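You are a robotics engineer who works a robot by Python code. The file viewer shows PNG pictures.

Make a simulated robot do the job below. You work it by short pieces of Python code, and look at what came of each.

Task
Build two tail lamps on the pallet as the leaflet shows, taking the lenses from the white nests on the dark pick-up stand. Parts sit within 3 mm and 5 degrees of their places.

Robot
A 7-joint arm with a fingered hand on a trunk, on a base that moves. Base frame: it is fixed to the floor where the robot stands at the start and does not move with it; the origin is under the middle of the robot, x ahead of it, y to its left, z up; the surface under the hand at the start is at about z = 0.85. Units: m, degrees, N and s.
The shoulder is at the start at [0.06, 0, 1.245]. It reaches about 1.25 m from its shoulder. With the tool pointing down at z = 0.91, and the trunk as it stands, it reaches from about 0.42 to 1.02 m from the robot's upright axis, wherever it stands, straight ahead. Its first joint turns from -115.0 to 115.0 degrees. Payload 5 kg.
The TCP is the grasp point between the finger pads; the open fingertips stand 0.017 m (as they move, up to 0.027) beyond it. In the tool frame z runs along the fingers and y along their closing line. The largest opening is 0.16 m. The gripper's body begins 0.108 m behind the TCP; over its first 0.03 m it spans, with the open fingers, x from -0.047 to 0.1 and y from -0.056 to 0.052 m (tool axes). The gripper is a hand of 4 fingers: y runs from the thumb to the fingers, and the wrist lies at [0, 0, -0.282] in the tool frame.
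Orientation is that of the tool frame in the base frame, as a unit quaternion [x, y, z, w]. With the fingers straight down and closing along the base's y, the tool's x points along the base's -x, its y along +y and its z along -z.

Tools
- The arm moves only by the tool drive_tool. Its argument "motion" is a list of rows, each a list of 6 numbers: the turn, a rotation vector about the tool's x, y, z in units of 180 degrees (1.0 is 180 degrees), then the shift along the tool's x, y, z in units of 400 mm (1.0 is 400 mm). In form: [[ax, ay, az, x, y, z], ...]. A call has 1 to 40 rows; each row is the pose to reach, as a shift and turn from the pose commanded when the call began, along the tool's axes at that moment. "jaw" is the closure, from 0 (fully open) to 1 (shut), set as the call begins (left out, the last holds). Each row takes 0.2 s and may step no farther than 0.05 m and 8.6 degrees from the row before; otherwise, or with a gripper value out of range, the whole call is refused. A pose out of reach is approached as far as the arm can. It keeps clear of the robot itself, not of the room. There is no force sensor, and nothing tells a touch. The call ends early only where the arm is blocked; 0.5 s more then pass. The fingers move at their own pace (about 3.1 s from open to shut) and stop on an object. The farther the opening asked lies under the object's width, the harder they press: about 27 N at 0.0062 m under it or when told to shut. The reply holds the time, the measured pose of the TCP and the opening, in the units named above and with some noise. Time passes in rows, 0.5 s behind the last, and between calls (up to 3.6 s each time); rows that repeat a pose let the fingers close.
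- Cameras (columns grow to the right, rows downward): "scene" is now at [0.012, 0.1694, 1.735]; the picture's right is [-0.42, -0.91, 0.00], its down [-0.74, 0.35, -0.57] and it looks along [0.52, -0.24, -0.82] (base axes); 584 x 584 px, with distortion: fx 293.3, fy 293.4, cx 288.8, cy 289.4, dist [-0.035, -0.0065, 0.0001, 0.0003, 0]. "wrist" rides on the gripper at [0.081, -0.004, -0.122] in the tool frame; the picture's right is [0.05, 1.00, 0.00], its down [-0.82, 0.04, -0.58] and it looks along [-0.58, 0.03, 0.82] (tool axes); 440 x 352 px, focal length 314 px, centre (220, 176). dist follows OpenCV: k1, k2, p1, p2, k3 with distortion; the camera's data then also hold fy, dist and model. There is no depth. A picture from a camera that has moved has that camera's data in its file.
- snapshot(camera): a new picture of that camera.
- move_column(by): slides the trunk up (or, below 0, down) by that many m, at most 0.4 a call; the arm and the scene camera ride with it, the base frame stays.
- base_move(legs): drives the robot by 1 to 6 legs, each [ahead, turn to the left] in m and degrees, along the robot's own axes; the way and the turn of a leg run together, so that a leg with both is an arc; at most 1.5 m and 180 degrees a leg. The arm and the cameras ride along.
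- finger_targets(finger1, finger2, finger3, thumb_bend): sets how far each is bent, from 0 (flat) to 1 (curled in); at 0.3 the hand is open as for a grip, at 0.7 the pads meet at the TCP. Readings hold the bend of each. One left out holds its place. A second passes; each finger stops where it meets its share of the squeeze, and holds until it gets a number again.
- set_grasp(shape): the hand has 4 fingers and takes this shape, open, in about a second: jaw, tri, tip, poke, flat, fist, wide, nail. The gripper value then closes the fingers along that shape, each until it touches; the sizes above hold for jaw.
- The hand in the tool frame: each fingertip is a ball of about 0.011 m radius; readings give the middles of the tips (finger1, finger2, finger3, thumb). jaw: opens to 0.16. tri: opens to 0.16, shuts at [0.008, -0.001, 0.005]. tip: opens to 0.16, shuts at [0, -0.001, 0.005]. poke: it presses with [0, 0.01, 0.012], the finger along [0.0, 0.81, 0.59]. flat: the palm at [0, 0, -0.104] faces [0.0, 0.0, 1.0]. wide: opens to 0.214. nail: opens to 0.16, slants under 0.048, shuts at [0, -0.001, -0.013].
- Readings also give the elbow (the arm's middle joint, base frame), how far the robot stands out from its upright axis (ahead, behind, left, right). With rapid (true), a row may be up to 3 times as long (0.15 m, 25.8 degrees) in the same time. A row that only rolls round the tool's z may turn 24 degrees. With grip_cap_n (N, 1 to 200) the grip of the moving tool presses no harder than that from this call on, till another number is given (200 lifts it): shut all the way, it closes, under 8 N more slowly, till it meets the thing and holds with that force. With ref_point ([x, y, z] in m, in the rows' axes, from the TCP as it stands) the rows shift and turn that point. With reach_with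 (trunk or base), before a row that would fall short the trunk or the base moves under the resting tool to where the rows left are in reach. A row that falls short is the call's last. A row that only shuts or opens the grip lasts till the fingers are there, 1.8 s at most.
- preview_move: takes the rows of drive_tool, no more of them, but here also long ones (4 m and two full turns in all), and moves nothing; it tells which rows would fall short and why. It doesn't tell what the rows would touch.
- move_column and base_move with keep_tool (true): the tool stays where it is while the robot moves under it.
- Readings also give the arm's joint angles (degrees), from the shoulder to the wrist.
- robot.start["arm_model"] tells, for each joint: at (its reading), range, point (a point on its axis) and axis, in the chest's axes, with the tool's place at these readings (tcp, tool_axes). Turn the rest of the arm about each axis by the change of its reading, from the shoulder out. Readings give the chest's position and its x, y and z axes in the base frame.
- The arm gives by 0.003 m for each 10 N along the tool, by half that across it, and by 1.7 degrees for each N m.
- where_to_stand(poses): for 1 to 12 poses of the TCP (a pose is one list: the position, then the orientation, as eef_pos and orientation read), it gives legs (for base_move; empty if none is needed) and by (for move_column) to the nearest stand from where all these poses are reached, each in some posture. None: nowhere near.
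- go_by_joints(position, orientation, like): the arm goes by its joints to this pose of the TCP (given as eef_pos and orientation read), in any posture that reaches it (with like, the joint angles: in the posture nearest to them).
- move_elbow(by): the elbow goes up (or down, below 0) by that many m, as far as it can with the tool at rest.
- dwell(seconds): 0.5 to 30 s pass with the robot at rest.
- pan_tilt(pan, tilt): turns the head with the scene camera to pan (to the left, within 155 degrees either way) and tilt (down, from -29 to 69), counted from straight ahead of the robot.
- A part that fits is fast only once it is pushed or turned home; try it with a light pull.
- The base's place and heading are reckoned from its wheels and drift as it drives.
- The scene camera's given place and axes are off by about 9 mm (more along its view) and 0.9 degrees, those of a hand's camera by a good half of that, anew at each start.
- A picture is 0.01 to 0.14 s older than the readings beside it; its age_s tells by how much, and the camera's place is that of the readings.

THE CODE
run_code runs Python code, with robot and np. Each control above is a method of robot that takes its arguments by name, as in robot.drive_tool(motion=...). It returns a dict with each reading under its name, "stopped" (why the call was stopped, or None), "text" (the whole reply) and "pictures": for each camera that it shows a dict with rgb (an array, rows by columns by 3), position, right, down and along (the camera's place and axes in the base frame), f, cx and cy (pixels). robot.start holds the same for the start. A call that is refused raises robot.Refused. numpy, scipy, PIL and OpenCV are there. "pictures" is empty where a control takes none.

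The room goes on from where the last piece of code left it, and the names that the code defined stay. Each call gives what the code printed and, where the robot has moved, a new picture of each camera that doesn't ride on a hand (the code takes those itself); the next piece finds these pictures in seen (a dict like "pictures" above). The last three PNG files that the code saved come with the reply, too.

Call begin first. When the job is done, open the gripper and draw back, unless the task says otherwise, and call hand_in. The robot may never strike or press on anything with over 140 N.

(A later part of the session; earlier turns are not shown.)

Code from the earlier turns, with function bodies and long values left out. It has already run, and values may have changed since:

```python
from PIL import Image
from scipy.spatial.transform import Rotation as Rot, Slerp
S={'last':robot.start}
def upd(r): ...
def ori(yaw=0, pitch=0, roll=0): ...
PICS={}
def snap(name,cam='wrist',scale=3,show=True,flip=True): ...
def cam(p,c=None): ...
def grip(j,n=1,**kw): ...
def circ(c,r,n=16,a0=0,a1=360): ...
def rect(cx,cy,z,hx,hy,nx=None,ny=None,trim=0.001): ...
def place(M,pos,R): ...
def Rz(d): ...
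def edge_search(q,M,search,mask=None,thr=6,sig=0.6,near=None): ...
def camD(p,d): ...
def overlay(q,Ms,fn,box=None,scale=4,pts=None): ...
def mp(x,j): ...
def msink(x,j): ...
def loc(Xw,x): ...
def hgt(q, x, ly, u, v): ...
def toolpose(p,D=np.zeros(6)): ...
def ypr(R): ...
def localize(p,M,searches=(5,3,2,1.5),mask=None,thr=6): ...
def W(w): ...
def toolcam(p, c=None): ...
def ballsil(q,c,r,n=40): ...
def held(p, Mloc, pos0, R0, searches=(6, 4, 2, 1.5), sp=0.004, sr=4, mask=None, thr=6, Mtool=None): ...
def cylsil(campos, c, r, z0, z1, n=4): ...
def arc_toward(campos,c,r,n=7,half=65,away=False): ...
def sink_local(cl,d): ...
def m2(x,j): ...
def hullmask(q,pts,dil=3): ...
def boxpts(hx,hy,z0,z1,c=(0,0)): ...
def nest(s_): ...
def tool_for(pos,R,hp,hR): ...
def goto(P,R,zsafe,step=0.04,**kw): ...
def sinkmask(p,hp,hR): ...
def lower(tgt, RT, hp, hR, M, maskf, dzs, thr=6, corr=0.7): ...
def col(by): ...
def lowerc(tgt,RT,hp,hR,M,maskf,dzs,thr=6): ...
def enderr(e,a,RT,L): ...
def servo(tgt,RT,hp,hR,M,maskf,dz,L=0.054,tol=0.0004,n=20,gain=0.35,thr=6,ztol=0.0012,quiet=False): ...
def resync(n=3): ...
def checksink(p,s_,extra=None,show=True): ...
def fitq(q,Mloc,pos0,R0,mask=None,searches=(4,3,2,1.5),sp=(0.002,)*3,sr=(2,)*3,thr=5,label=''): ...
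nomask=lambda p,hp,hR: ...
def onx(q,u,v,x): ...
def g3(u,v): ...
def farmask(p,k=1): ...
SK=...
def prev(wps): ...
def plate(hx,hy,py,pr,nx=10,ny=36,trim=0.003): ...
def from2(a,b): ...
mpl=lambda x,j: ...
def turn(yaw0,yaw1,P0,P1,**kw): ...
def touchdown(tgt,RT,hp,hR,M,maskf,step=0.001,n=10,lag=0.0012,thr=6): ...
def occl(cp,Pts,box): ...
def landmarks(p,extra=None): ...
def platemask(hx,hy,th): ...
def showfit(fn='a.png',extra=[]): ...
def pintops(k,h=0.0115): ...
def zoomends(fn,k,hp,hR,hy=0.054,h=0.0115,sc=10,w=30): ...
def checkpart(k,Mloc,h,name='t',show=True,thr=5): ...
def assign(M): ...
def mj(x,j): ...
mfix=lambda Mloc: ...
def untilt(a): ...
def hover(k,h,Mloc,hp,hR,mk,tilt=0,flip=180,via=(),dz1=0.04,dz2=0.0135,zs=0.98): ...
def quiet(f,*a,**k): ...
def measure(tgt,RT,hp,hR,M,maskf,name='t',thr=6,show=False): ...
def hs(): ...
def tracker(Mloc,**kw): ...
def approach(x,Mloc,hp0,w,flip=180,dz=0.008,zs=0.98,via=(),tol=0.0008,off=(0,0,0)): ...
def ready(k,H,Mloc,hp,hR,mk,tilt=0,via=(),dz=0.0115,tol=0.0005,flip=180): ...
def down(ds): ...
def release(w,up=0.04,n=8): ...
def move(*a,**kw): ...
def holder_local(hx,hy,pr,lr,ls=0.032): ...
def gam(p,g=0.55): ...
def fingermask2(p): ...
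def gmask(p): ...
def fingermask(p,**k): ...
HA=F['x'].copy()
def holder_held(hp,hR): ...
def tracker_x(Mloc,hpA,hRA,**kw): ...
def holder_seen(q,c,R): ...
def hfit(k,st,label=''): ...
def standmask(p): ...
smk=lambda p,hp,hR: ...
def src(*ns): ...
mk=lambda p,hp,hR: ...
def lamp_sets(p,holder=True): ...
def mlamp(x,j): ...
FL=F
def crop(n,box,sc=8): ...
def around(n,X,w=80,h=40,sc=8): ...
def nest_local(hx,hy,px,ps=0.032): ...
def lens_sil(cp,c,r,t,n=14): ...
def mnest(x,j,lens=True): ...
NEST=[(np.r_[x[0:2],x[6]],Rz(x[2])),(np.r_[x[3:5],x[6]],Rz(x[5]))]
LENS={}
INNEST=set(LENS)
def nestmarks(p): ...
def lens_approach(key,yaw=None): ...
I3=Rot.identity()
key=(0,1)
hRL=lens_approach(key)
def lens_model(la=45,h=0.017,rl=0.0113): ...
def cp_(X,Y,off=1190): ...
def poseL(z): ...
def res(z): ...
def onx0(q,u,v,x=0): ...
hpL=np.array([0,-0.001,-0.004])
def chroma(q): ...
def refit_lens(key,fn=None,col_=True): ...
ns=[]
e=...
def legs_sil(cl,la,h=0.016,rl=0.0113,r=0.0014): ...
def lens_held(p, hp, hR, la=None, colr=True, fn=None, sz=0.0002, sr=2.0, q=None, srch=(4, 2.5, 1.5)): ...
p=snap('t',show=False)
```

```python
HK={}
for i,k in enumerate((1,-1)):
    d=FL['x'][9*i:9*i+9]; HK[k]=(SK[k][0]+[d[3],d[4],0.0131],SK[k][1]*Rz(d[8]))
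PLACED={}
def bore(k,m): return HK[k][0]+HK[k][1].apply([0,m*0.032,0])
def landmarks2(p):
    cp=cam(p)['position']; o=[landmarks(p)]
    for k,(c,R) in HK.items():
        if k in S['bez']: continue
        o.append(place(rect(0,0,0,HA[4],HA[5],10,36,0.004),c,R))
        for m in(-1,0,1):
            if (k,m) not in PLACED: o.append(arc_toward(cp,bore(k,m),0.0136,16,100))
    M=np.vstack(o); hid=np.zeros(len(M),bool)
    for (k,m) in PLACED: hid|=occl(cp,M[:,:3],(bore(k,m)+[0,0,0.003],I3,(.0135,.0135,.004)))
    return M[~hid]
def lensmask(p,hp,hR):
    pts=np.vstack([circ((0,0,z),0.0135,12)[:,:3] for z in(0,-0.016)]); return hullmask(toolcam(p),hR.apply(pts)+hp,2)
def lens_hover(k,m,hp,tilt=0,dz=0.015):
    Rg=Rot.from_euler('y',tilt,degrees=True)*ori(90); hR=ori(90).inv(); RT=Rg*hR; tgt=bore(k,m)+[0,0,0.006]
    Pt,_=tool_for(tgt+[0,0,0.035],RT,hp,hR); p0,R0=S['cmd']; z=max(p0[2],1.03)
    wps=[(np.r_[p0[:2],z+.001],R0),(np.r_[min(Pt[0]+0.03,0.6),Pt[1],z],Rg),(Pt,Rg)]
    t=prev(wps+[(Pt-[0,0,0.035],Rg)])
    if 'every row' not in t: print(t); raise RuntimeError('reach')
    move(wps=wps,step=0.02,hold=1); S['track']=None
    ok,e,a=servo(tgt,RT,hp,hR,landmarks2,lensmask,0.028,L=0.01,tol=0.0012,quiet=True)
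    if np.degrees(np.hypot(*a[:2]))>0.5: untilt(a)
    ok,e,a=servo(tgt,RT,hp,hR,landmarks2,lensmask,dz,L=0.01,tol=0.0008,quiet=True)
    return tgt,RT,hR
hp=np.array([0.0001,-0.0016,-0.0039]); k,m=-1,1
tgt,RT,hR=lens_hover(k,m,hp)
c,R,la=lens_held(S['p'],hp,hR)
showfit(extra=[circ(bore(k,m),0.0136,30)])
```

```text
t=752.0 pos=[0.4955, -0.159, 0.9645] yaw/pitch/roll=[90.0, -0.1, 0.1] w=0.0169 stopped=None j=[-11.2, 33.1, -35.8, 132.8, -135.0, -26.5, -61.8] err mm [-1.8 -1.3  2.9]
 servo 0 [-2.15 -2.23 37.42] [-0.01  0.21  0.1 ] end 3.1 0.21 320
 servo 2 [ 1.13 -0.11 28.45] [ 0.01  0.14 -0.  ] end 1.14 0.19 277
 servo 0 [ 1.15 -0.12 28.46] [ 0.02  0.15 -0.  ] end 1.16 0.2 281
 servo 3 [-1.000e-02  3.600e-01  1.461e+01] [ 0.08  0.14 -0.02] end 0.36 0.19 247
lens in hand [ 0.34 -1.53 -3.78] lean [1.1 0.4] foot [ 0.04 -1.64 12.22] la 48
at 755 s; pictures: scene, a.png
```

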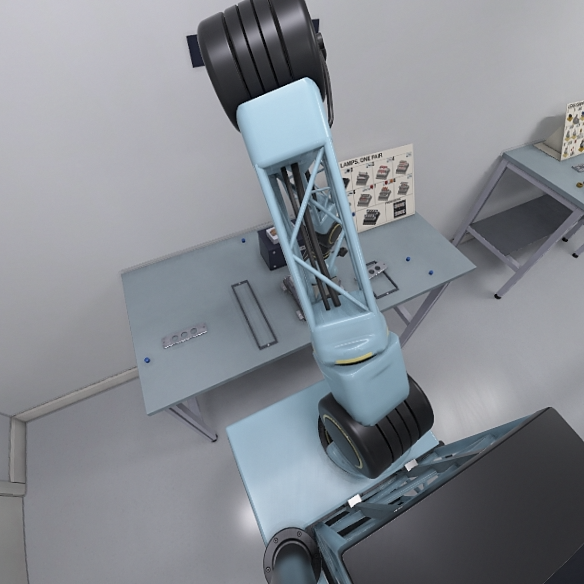

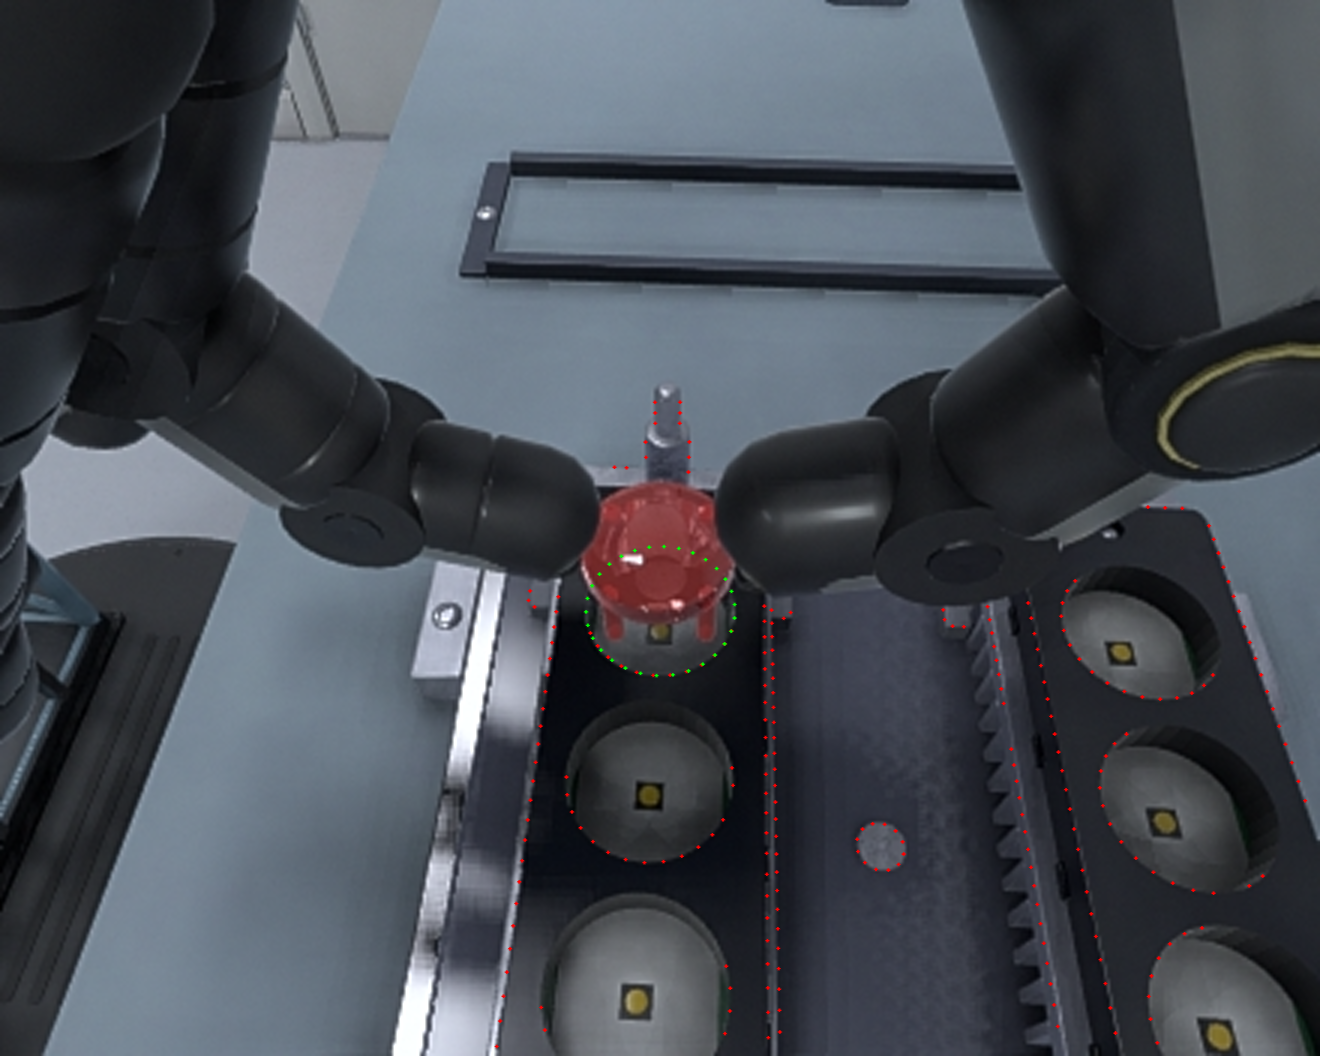

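```python
def lens_down(ds,colr=True):
    for d in ds:
        e,a=lowerc(tgt,RT,hp,hR,landmarks2,lensmask,[d]); S['col']+=d
        if colr: lens_held(S['p'],hp,hR,la=la)
    return e
ok,e,a=servo(tgt,RT,hp,hR,landmarks2,lensmask,0.0125,L=0.01,tol=0.0004,quiet=True,gain=0.3)
lens_down([-0.002,-0.002,-0.002])
Image.fromarray(crop('t',(165,140,275,235),10)).save('a.png')
```

```text
servo 0 [-1.00e-02  3.70e-01  1.46e+01] [ 0.08  0.14 -0.02] end 0.37 0.19 247
 servo 11 [ 0.24 -0.23 12.49] [ 0.07  0.15 -0.01] end 0.34 0.21 238
 col -2.0 [ 0.22 -0.07 10.83] [ 0.09  0.2  -0.  ] 0.2 229 0.016 None
lens in hand [ 0.64 -1.58 -3.9 ] lean [1.9 0.2] foot [ 0.12 -1.65 12.09] la 48
 col -2.0 [ 0.01 -0.55  9.02] [ 0.15  0.1  -0.02] 0.18 233 0.016 None
lens in hand [ 0.69 -1.4  -3.89] lean [2.  0.8] foot [ 0.12 -1.62 12.09] la 48
 col -2.0 [ 0.12 -0.08  7.16] [0.08 0.15 0.  ] 0.2 229 0.016 None
lens in hand [ 0.66 -1.39 -3.84] lean [2.4 0.3] foot [ 0.   -1.46 12.15] la 48
at 762 s; pictures: scene, a.png
```

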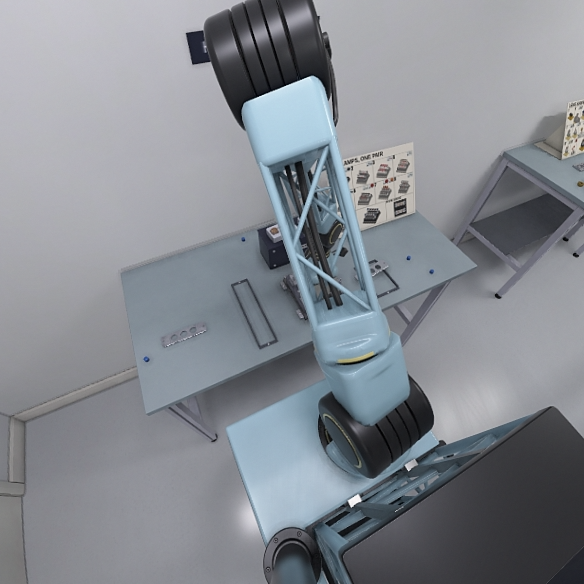

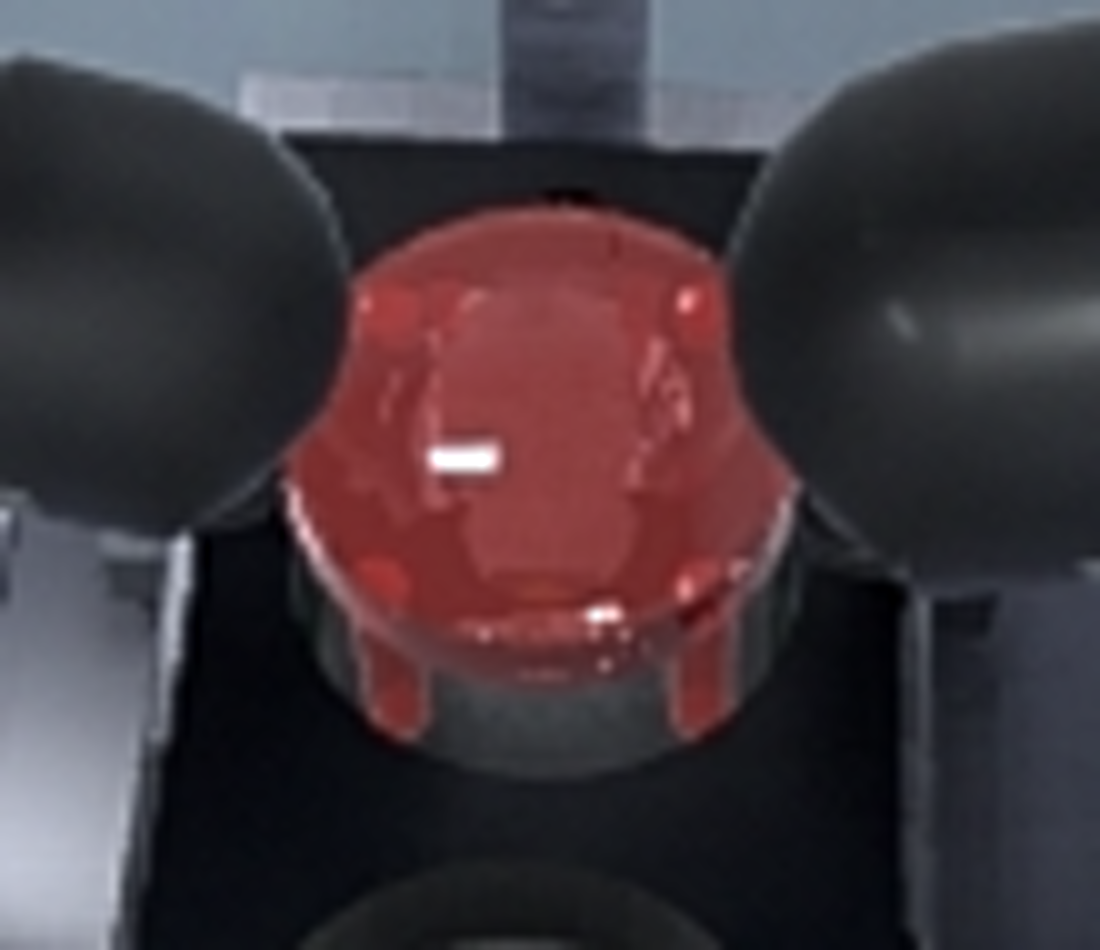

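```python
ims=[]
for d in (-0.002,-0.002,-0.0015,-0.0015):
    lens_down([d]); ims.append(crop('t',(175,145,265,230),5))
Image.fromarray(np.hstack(ims)).save('a.png')
```

```text
col -2.0 [ 0.28 -0.55  4.77] [ 0.1   0.22 -0.04] 0.2 230 0.016 None
lens in hand [ 0.68 -1.38 -3.85] lean [2.4 0.7] foot [ 0.02 -1.58 12.13] la 48
 col -2.0 [ 0.16 -0.13  3.29] [ 0.09  0.13 -0.  ] 0.2 224 0.016 None
lens in hand [ 0.67 -1.5  -3.83] lean [2.4 0.7] foot [-1.000e-02 -1.690e+00  1.216e+01] la 48
 col -1.5 [ 0.38 -0.29  1.52] [ 0.07  0.24 -0.04] 0.2 223 0.016 None
lens in hand [ 0.58 -1.43 -3.84] lean [1.5 1.2] foot [ 0.17 -1.76 12.15] la 48
 col -1.5 [ 0.45 -0.01  0.94] [ 0.14  0.25 -0.  ] 0.21 223 0.0166 None
lens in hand [ 0.45 -1.67 -3.84] lean [ 1.5 -0.3] foot [ 0.03 -1.6  12.16] la 48
at 764 s; pictures: scene, a.png
```

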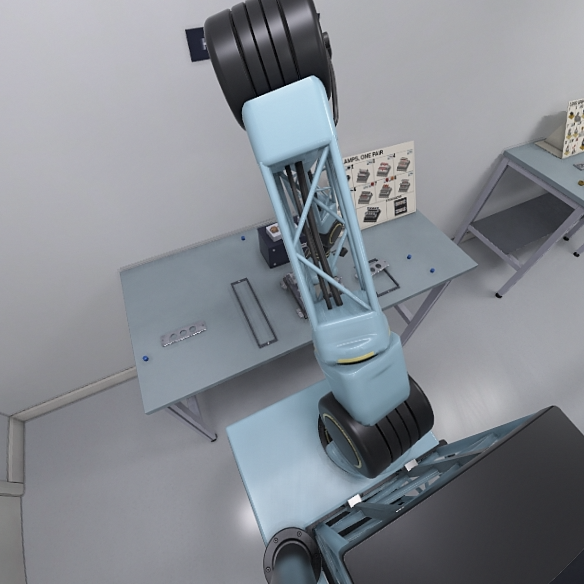

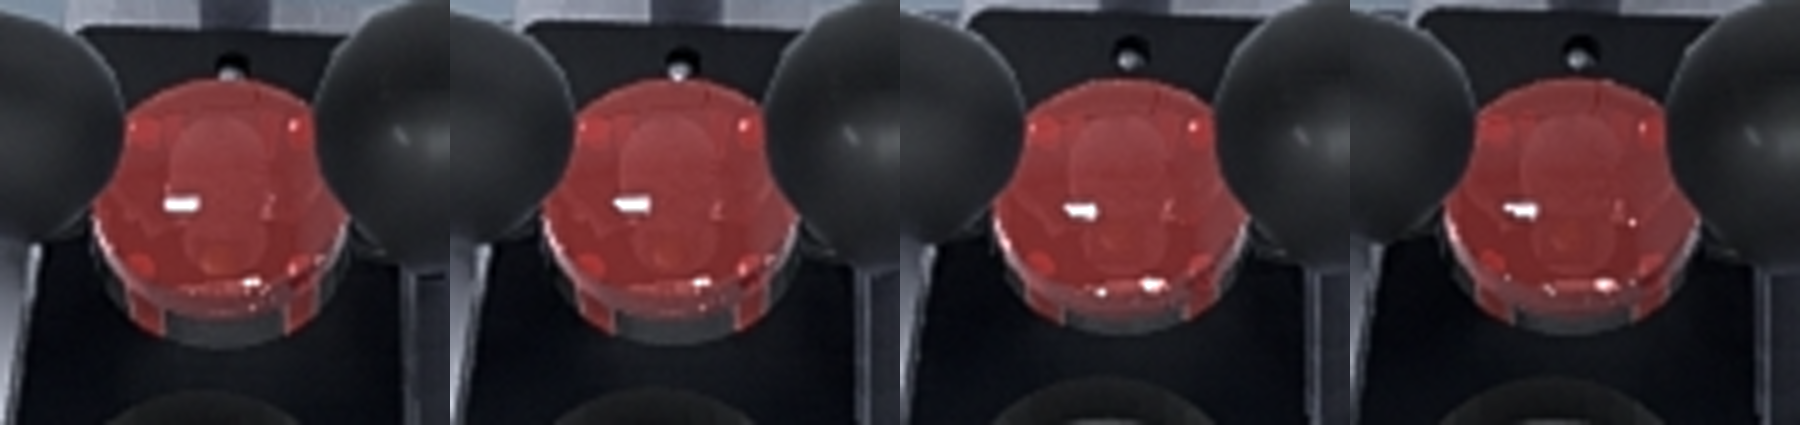

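```python
ims=[]
for d in (-0.001,-0.001,0.002):
    lens_down([d]); ims.append(crop('t',(175,145,265,230),5))
print(S['last']['bend'],S['last']['fingertips'])
r=upd(robot.finger_targets(finger1=0.0,finger3=0.0)); print(r['width'],r['bend'],r['fingertips'],r['shape'])
p=snap('t'); ims.append(crop('t',(175,145,265,230),5))
Image.fromarray(np.hstack(ims)).save('a.png')
```

```text
col -1.0 [ 0.5  -0.01  0.74] [ 0.14  0.21 -0.  ] 0.21 223 0.0165 None
lens in hand [ 0.37 -1.33 -3.85] lean [1.7 1.6] foot [-0.1  -1.78 12.13] la 48
 col -1.0 [0.57 0.09 0.21] [ 0.09  0.15 -0.01] 0.2 224 0.0175 None
lens in hand [ 0.09 -1.46 -3.88] lean [ 2.5 -0.6] foot [-0.59 -1.3  12.11] la 48
 col 2.0 [ 0.45 -0.4   0.55] [ 0.12  0.26 -0.02] 0.21 218 0.0168 None
lens in hand [ 0.2  -1.58 -3.84] lean [ 2.  -0.3] foot [-0.37 -1.51 12.15] la 48
[0.19, 0.71, 0.19, 0.56] [[0.0298, 0.1051, 0.0004], [-0.0001, 0.0182, -0.0119], [-0.0304, 0.1044, -0.0017], [0.0, -0.0234, -0.0136]]
0.1245 [0.11, 0.71, 0.13, 0.56] [[0.0299, 0.113, -0.0051], [-0.0001, 0.0182, -0.0119], [-0.03, 0.112, -0.0049], [0.0, -0.0234, -0.0136]] fingers
at 767 s; pictures: scene, t.png, a.png
```

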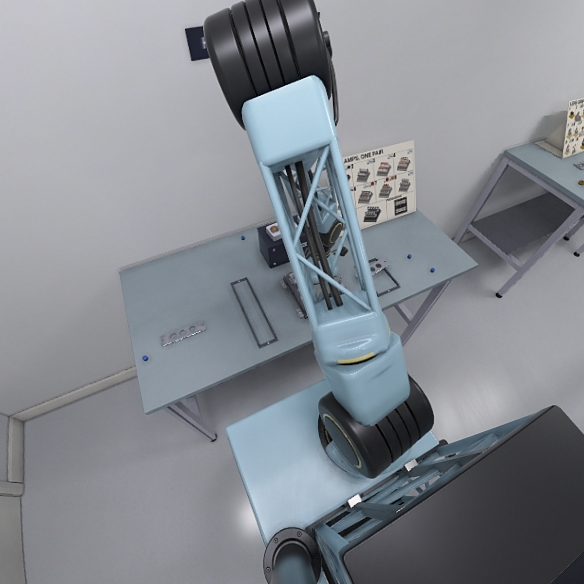

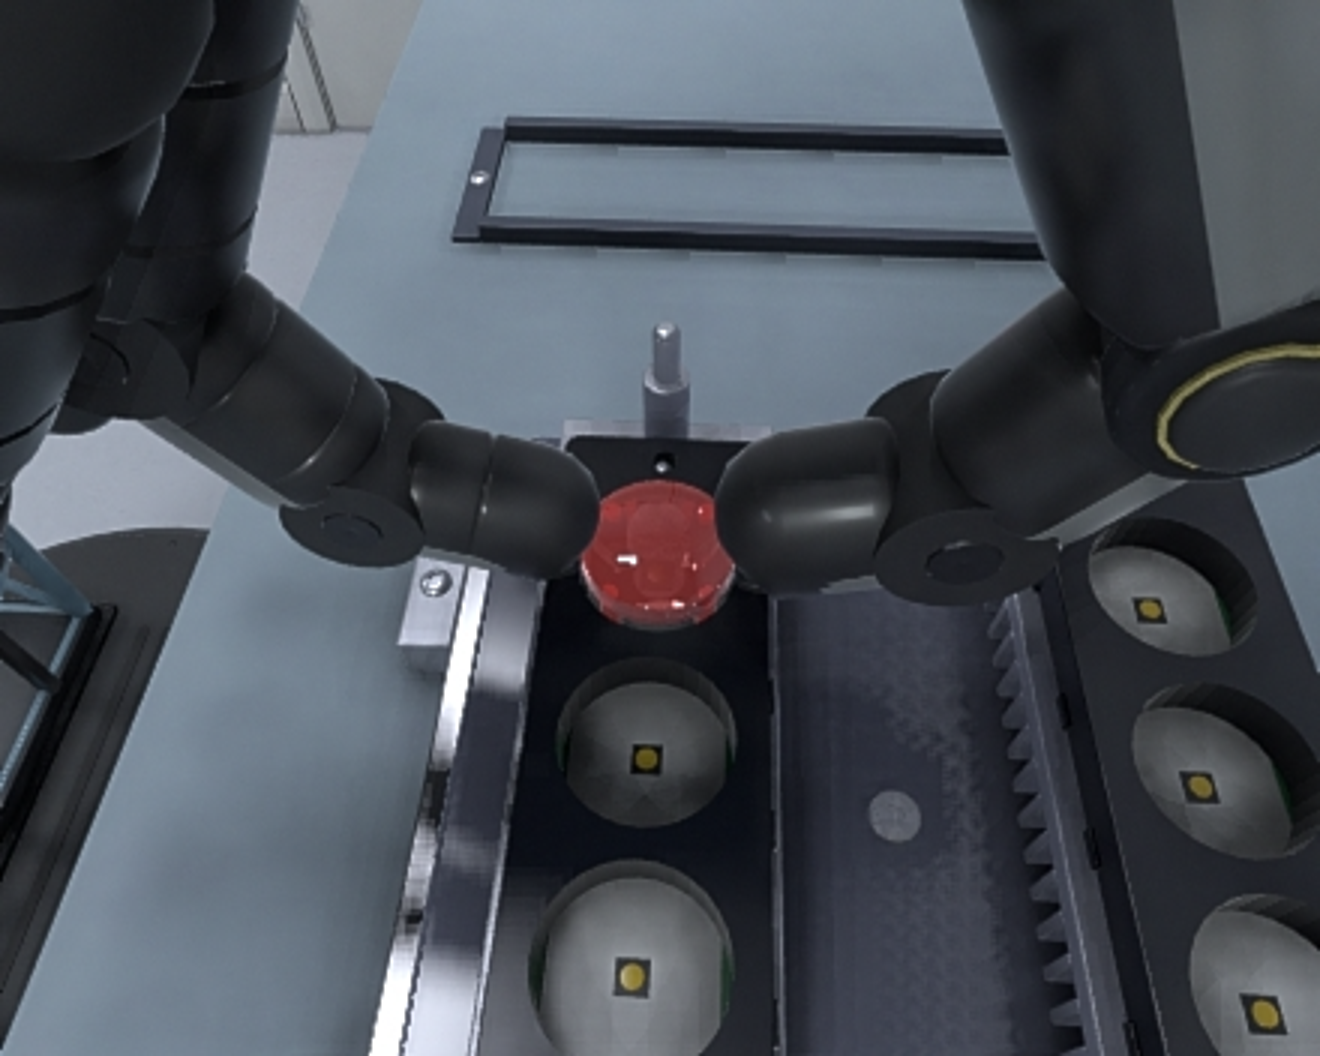

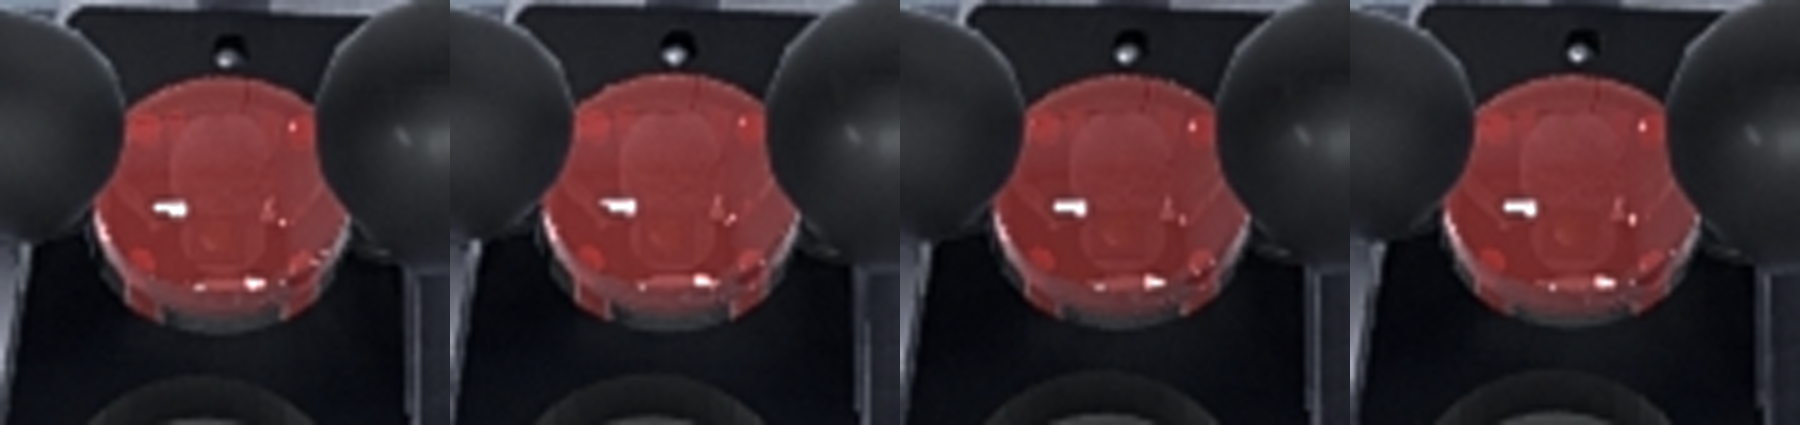

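```python
for i in range(2):
    r=upd(robot.finger_targets(finger1=0.0,finger3=0.0)); print(r['width'],r['bend'],r['fingertips'],r['shape'])
ims=[]
for d in (0.002,0.002,-0.002,-0.002):
    lens_down([d]); ims.append(crop('t',(175,145,265,230),5)); print(S['last']['bend'],S['last']['fingertips'])
Image.fromarray(np.hstack(ims)).save('a.png')
```

```text
0.1213 [0.13, 0.71, 0.07, 0.56] [[0.0292, 0.1101, -0.0022], [-0.0001, 0.0182, -0.0119], [-0.0291, 0.1189, -0.0099], [0.0, -0.0234, -0.0136]] fingers
0.1232 [0.13, 0.71, 0.07, 0.56] [[0.0298, 0.1125, -0.0042], [-0.0001, 0.0182, -0.0119], [-0.0295, 0.1197, -0.0119], [0.0, -0.0234, -0.0136]] fingers
 col 2.0 [ 0.26 -0.54  2.03] [ 0.13  0.24 -0.  ] 0.2 225 0.1233 None
lens in hand [ 0.36 -1.73 -3.84] lean [ 1.8 -0.4] foot [-0.14 -1.6  12.15] la 48
[0.12, 0.71, 0.07, 0.56] [[0.0298, 0.1125, -0.0042], [-0.0001, 0.0182, -0.0119], [-0.0295, 0.1197, -0.0119], [0.0, -0.0234, -0.0136]]
 col 2.0 [ 0.29 -0.42  4.14] [0.12 0.26 0.  ] 0.23 226 0.1233 None
lens in hand [ 0.41 -1.57 -3.84] lean [2.  0.1] foot [-0.16 -1.61 12.14] la 48
[0.12, 0.71, 0.07, 0.56] [[0.0298, 0.1125, -0.0042], [-0.0001, 0.0182, -0.0119], [-0.0295, 0.1197, -0.0119], [0.0, -0.0234, -0.0136]]
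 col -2.0 [ 0.37 -0.27  1.77] [ 0.11  0.27 -0.02] 0.21 226 0.1233 None
lens in hand [ 0.37 -1.78 -3.84] lean [ 1.8 -0.6] foot [-0.12 -1.61 12.15] la 48
[0.12, 0.71, 0.07, 0.56] [[0.0298, 0.1125, -0.0042], [-0.0001, 0.0182, -0.0119], [-0.0295, 0.1197, -0.0119], [0.0, -0.0234, -0.0136]]
 col -2.0 [ 0.5  -0.3   0.64] [ 0.1   0.32 -0.03] 0.2 218 0.1233 None
lens in hand [ 0.27 -1.56 -3.84] lean [2.1 0.5] foot [-0.33 -1.7  12.15] la 48
[0.12, 0.71, 0.07, 0.56] [[0.0298, 0.1125, -0.0042], [-0.0001, 0.0182, -0.0119], [-0.0295, 0.1197, -0.0119], [0.0, -0.0234, -0.0136]]
at 771 s; pictures: scene, a.png
```

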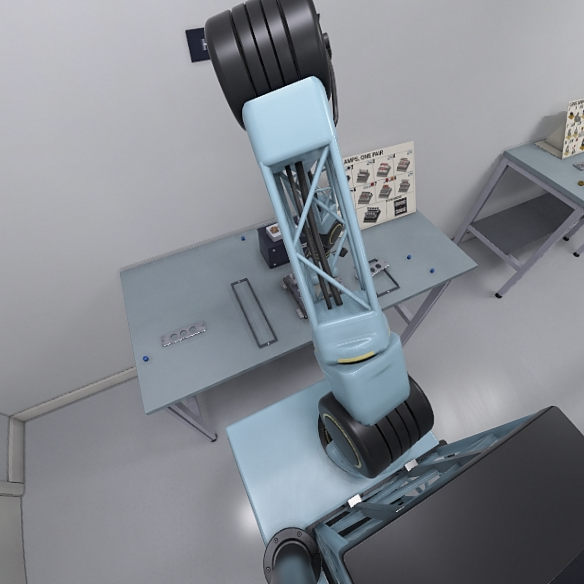

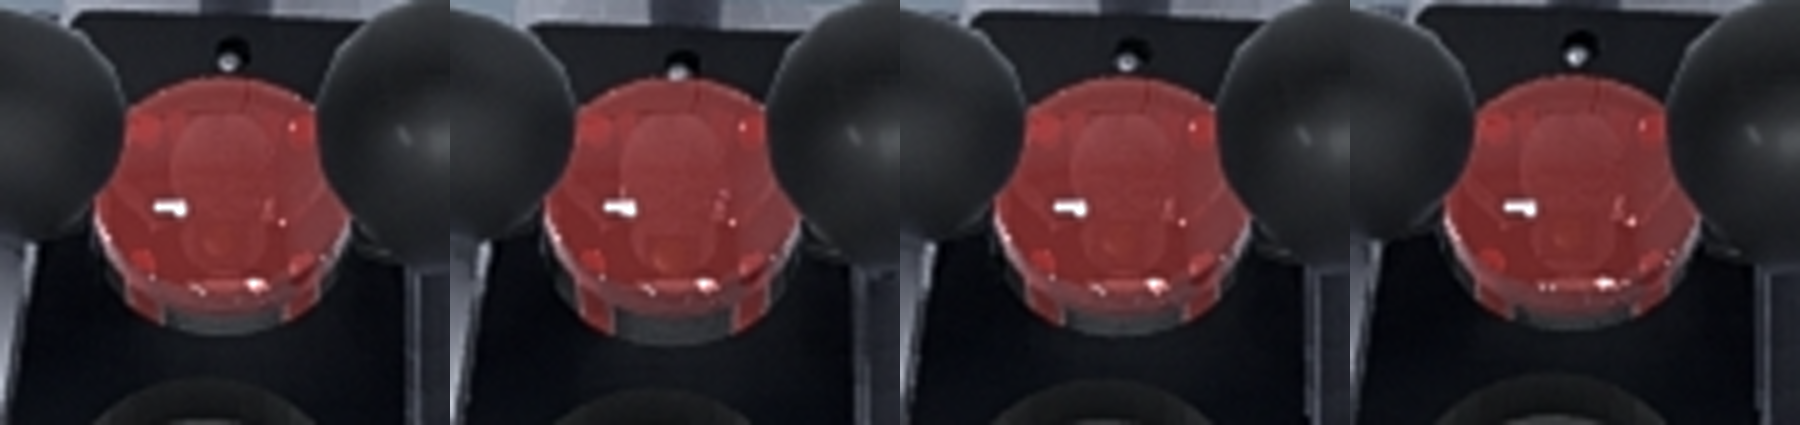

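```python
r=grip(W(0.046),8); print(r['width'],r['shape'],r['fingertips'])
col(-S['col']); S['col']=0
move(S['cmd'][0]+[0,0,0.02],step=0.01,hold=1)
PLACED[k,m]='red'
def lens_check(k,m,colr=True,fn=None):
    p=snap('t',show=False); F=localize(p,landmarks2(p),mask=gmask(p)); q=camD(p,F['D'][0]); c=bore(k,m)+[0,0,0.0065]
    M=lens_sil(q['position']-c,np.zeros(3),0.0129,0.0039,20)
    po=fitq(chroma(q) if colr else q,M,c,I3,mask=gmask(p),searches=(4,2.5,1.5),sp=(.001,.001,.001),sr=(1e-3,)*3,thr=4,label=f'lens {k},{m}')
    if fn: overlay(q,[place(M,*po)],fn,box=(110,110,330,300),scale=6)
lens_check(k,m,fn='a.png')
```

```text
0.0477 nail [[0.0303, 0.1239, -0.0141], [0.0003, 0.034, -0.0115], [-0.0299, 0.1253, -0.016], [0.0004, -0.0367, -0.0143]]
t=775.6 pos=[0.4974, -0.1568, 0.9596] yaw/pitch/roll=[89.8, -0.1, 0.1] w=0.0477 stopped=None j=[-9.8, 33.1, -33.8, 132.8, -135.7, -25.6, -60.7] err mm [-0.3 -0.2  0. ]
lens -1,1 dpos [ 0.28 -0.12 -0.09] drot [ 0.  0. -0.] rms 0.14 36 / 40
at 776 s; pictures: scene, a.png
```

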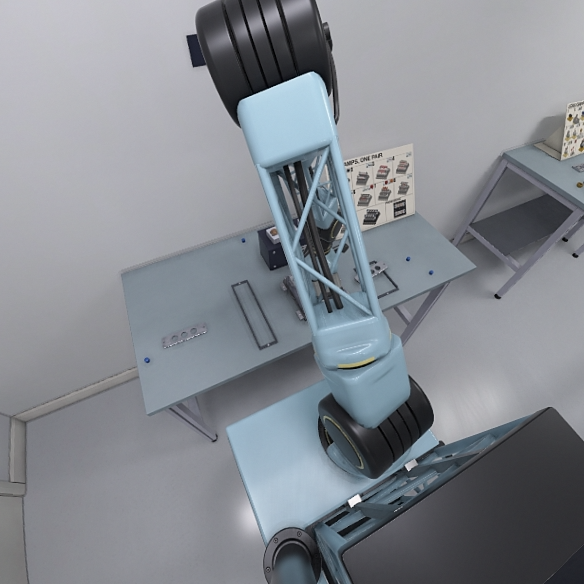

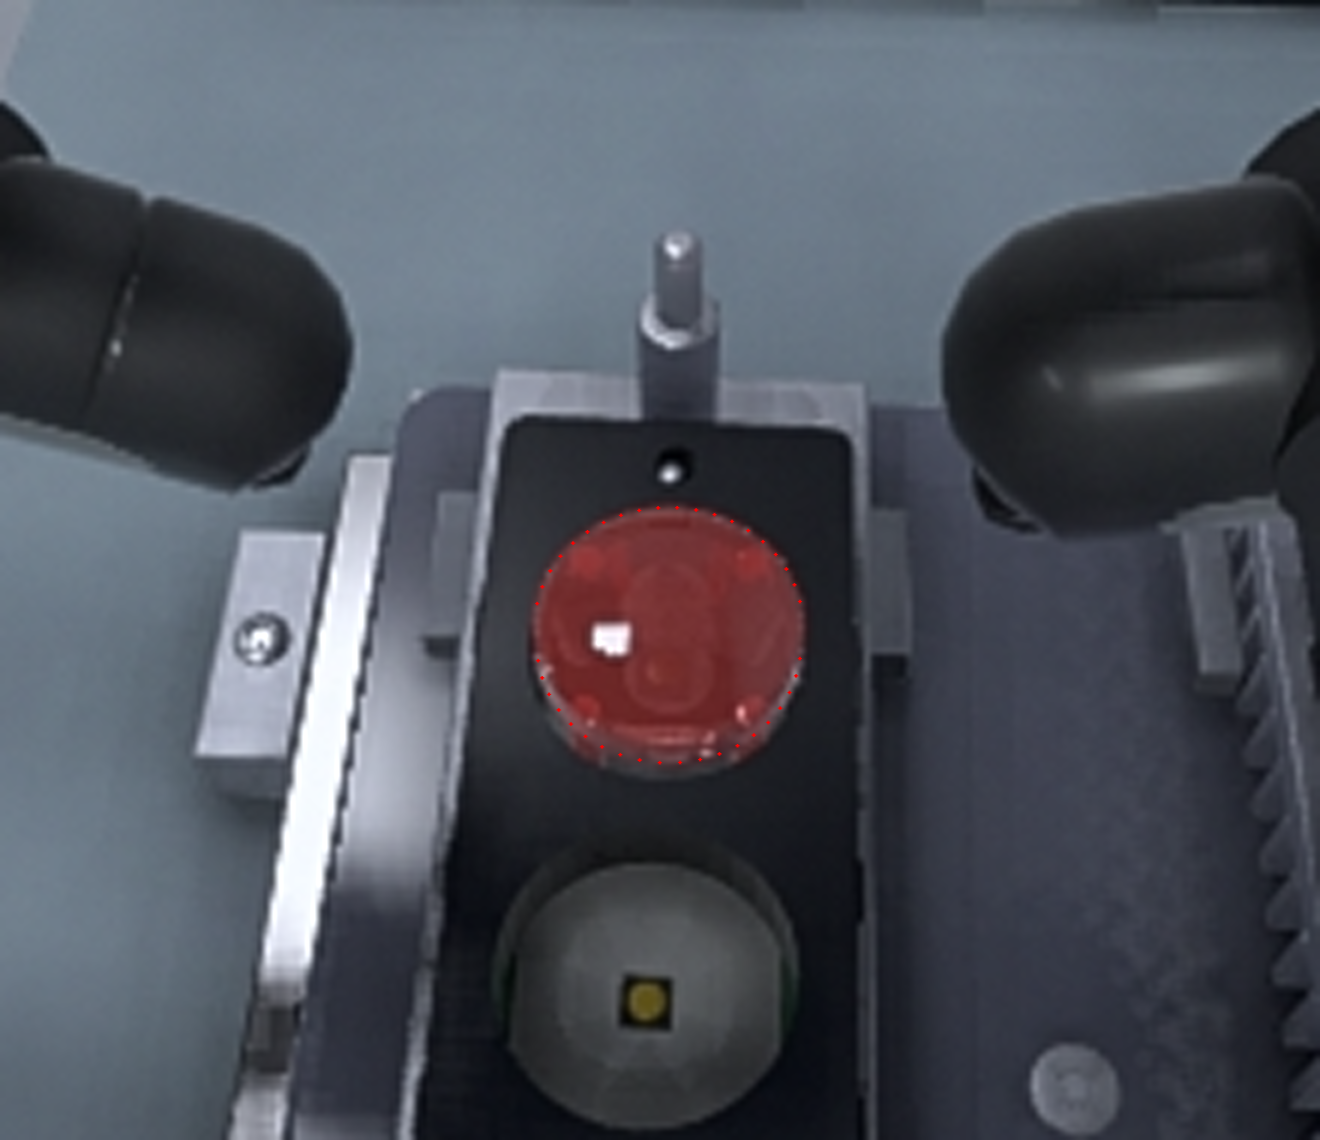

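```python
def lens_pick(key,colr=True):
    global hRL
    Rg=ori(90+np.degrees(NEST[key[0]][1].as_rotvec()[2])); hRL=Rg.inv(); hp=np.array([0,-0.0016,-0.004])
    Pg,_=tool_for(LENS[key],I3,hp,hRL); S['track']=None; p0,R0=S['cmd']
    wps=[(np.r_[p0[:2],max(1.04,p0[2]+.001)],R0),(np.r_[Pg[:2],1.04],Rg),(Pg+[0,0,0.02],Rg)]
    t=prev(wps+[(Pg,Rg)])
    if 'every row' not in t: print(t); raise RuntimeError('reach')
    move(wps=wps,step=0.03,hold=1,jaw=W(0.027),grip_cap_n=200)
    ok,e,a=servo(LENS[key],I3,hp,hRL,nestmarks,nomask,0.012,L=0.01,tol=0.0012,quiet=True)
    if np.degrees(np.hypot(*a[:2]))>0.4: untilt(a)
    measure(LENS[key],I3,hp,hRL,nestmarks,nomask)
    if colr: refit_lens(key)
    ok,e,a=servo(LENS[key],I3,hp,hRL,nestmarks,nomask,0.004,L=0.01,tol=0.0008,quiet=True)
    ok,e,a=servo(LENS[key],I3,hp,hRL,nestmarks,nomask,-0.0002,L=0.01,tol=0.0005,ztol=0.0006,quiet=True,n=25)
    if not ok: raise RuntimeError('not centred')
    ims=[crop('t',(175,145,265,230),5)]
    INNEST.discard(key)
    r=grip(1.0,3,grip_cap_n=4); print(r['width'],np.array(r['fingertips'])[[1,3]].ravel())
    e0,a,F=measure(LENS[key],I3,hp,hRL,nestmarks,nomask,name='L0'); print(np.round(e0*1e3,2)); ims.append(crop('L0',(175,145,265,230),5))
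    for d in (0.002,0.004):
        col(d); S['col']+=d; snap('t',show=False); ims.append(crop('t',(175,145,265,230),5)); print(S['last']['width'])
    Image.fromarray(np.hstack(ims)).save('a.png')
    return np.array([-(hRL.apply(e0))[0],-0.0016,-0.004+e0[2]])
key=(0,2); hp=lens_pick(key,False); print(hp)
```

```text
t=778.8 pos=[0.7601, -0.1926, 1.0217] yaw/pitch/roll=[95.1, -0.2, 0.0] w=0.0268 stopped=None j=[-11.0, 48.2, -39.5, 92.4, -143.6, -52.9, -46.8] err mm [ 0.1 -1.3  2.4]
 servo 0 [-1.71 -1.29 22.05] [ 0.1  -0.14 -0.28] end 2.18 0.23 168
 servo 3 [-0.1  -0.32 11.7 ] [ 0.01 -0.16  0.22] end 0.35 0.21 173
 servo 0 [-0.11 -0.33 11.72] [ 0.   -0.17  0.22] end 0.36 0.21 173
 servo 2 [-0.21  0.04  4.03] [-0.   -0.04  0.2 ] end 0.25 0.2 172
 servo 0 [-0.21  0.03  4.04] [-0.   -0.04  0.2 ] end 0.25 0.2 172
 servo 2 [0.3  0.12 0.12] [-0.02 -0.06 -0.29] end 0.37 0.2 171
0.0169 [ 0.0003  0.0172 -0.0117 -0.0001 -0.0233 -0.0141]
[0.54 0.19 0.52]
0.0168
0.0168
[ 0.0001362  -0.0016     -0.00347572]
at 786 s; pictures: scene, a.png
```

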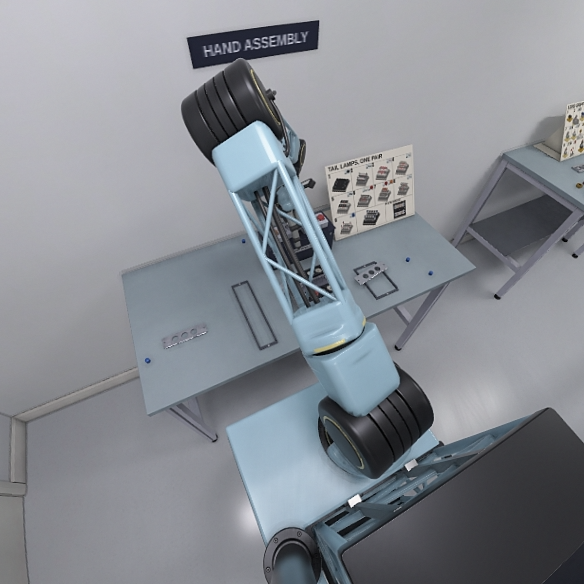

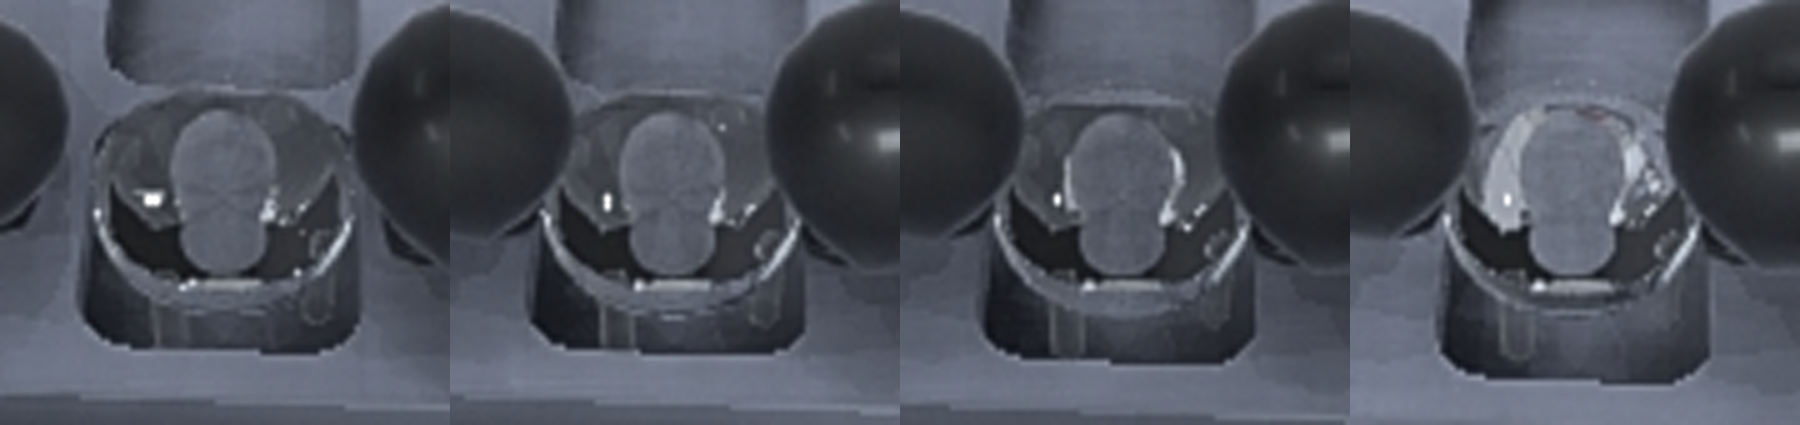

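```python
def lens_lift():
    move(S['cmd'][0]+[0,0,0.012],step=0.003,verbose=False)
    move(S['cmd'][0]+[0,0,0.022],step=0.008,verbose=False)
    col(-S['col']); S['col']=0
lens_lift()
k,m=-1,0
tgt,RT,hR=lens_hover(k,m,hp,dz=0.014)
p=S['p']; q=toolcam(p); cl=hR.inv().apply(q['position']-hp)
M=np.vstack([lens_sil(cl,np.zeros(3),0.0129,0.0039,20),legs_sil(cl,62)])
Image.fromarray(np.hstack([overlay(q,[place(M,hp,hR)],None,box=(180,150,260,225),scale=11),crop('t',(180,150,260,225),11)])).save('a.png')
```

```text
t=792.9 pos=[0.4999, -0.1879, 0.962] yaw/pitch/roll=[90.0, -0.1, 0.1] w=0.0166 stopped=None j=[-7.7, 34.2, -35.8, 131.0, -135.0, -27.5, -64.8] err mm [ 2.8  1.7 -0.1]
 servo 0 [ 0.93  1.19 35.57] [0.05 0.13 0.2 ] end 1.53 0.2 324
 servo 1 [ 0.09  0.29 28.05] [0.04 0.07 0.14] end 0.32 0.23 329
 servo 0 [ 0.09  0.3  28.06] [0.04 0.07 0.15] end 0.32 0.22 329
 servo 2 [-0.23 -0.57 14.51] [0.1  0.1  0.12] end 0.62 0.25 327
at 795 s; pictures: scene, a.png
```

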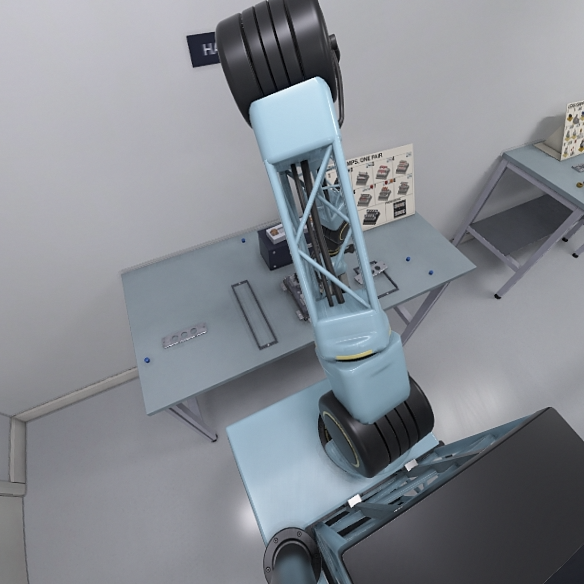

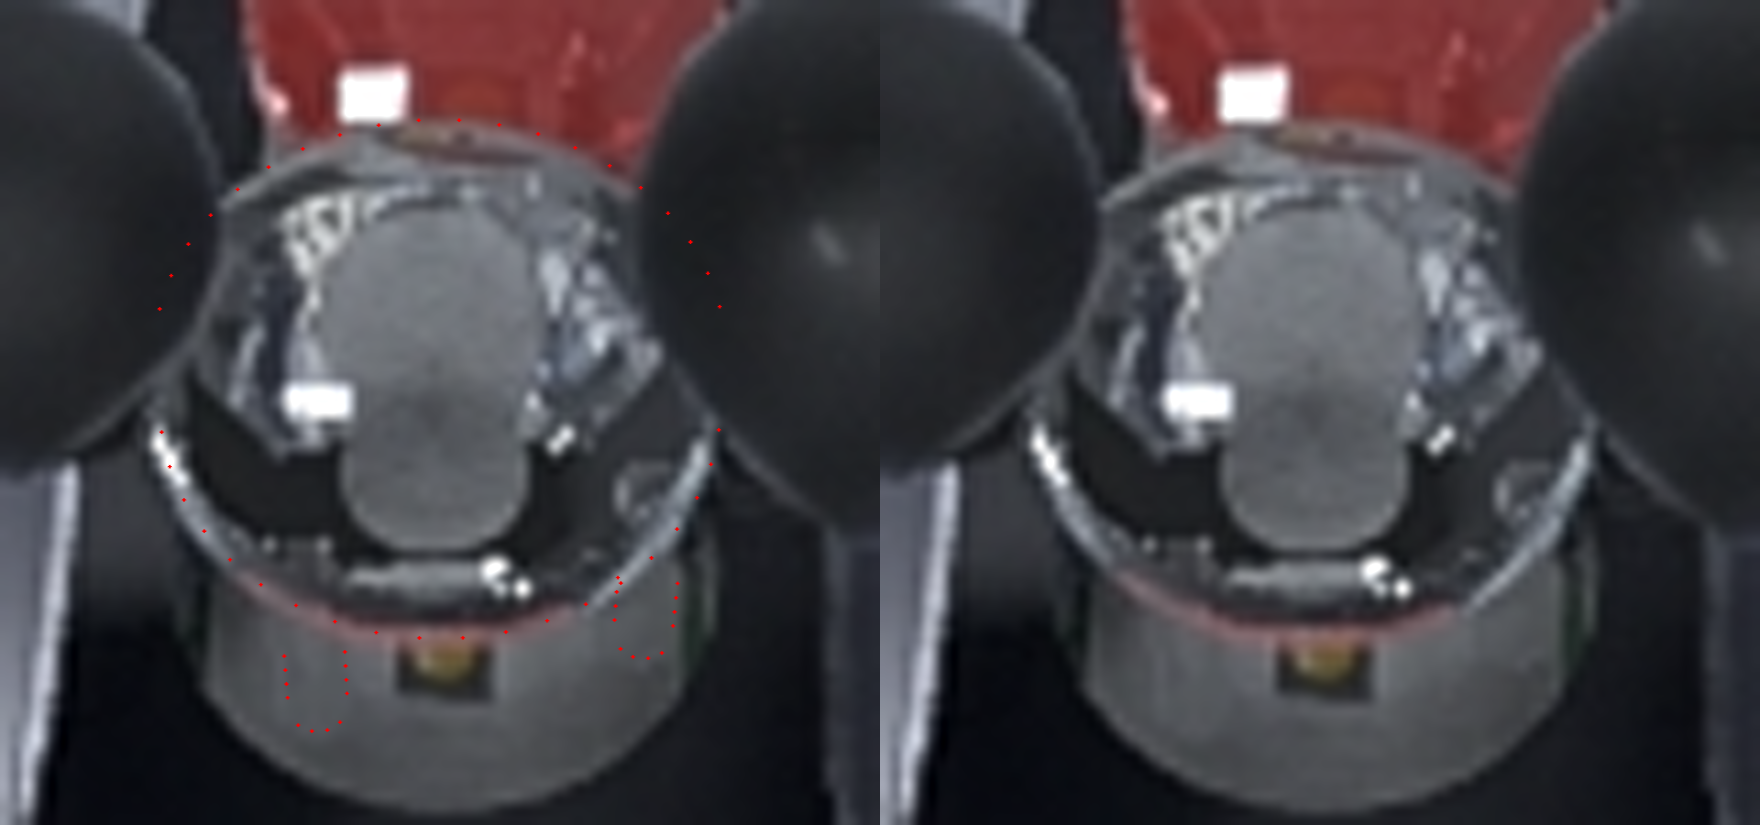

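```python
def lens_insert(colr=True,zend=0.0012):
    ok,e,a=servo(tgt,RT,hp,hR,landmarks2,lensmask,0.0125,L=0.01,tol=0.0004,quiet=True,gain=0.3,n=25)
    if not ok: raise RuntimeError('not centred')
    ims=[]; z=e[2]
    while z>zend+0.0003:
        d=-min(0.0025,z-zend+0.0002); e=lens_down([d],colr); ims.append(crop('t',(175,145,265,235),4)); 
        if e[2]-(z+d)>0.0012 or len(ims)>7: print('stalled'); break
        z=e[2]
    Image.fromarray(np.hstack(ims)).save('a.png'); return e
e=lens_insert(False)
```

```text
servo 0 [-0.27 -0.56 14.53] [0.09 0.07 0.1 ] end 0.63 0.24 326
 servo 2 [ 0.1  -0.2  12.95] [0.13 0.14 0.14] end 0.24 0.26 321
 col -2.5 [ 0.23 -0.33 10.15] [0.07 0.02 0.08] 0.27 308 0.0166 None
 col -2.5 [-0.12 -0.47  8.03] [0.09 0.11 0.12] 0.27 311 0.0166 None
 col -2.5 [ 0.22 -0.13  5.51] [0.03 0.22 0.13] 0.27 307 0.0166 None
 col -2.5 [ 0.49 -0.15  2.71] [0.11 0.19 0.11] 0.3 313 0.0166 None
 col -1.7 [-0.07  0.05  1.32] [ 0.06  0.16 -0.25] 0.26 293 0.0166 None
at 800 s; pictures: scene, a.png
```

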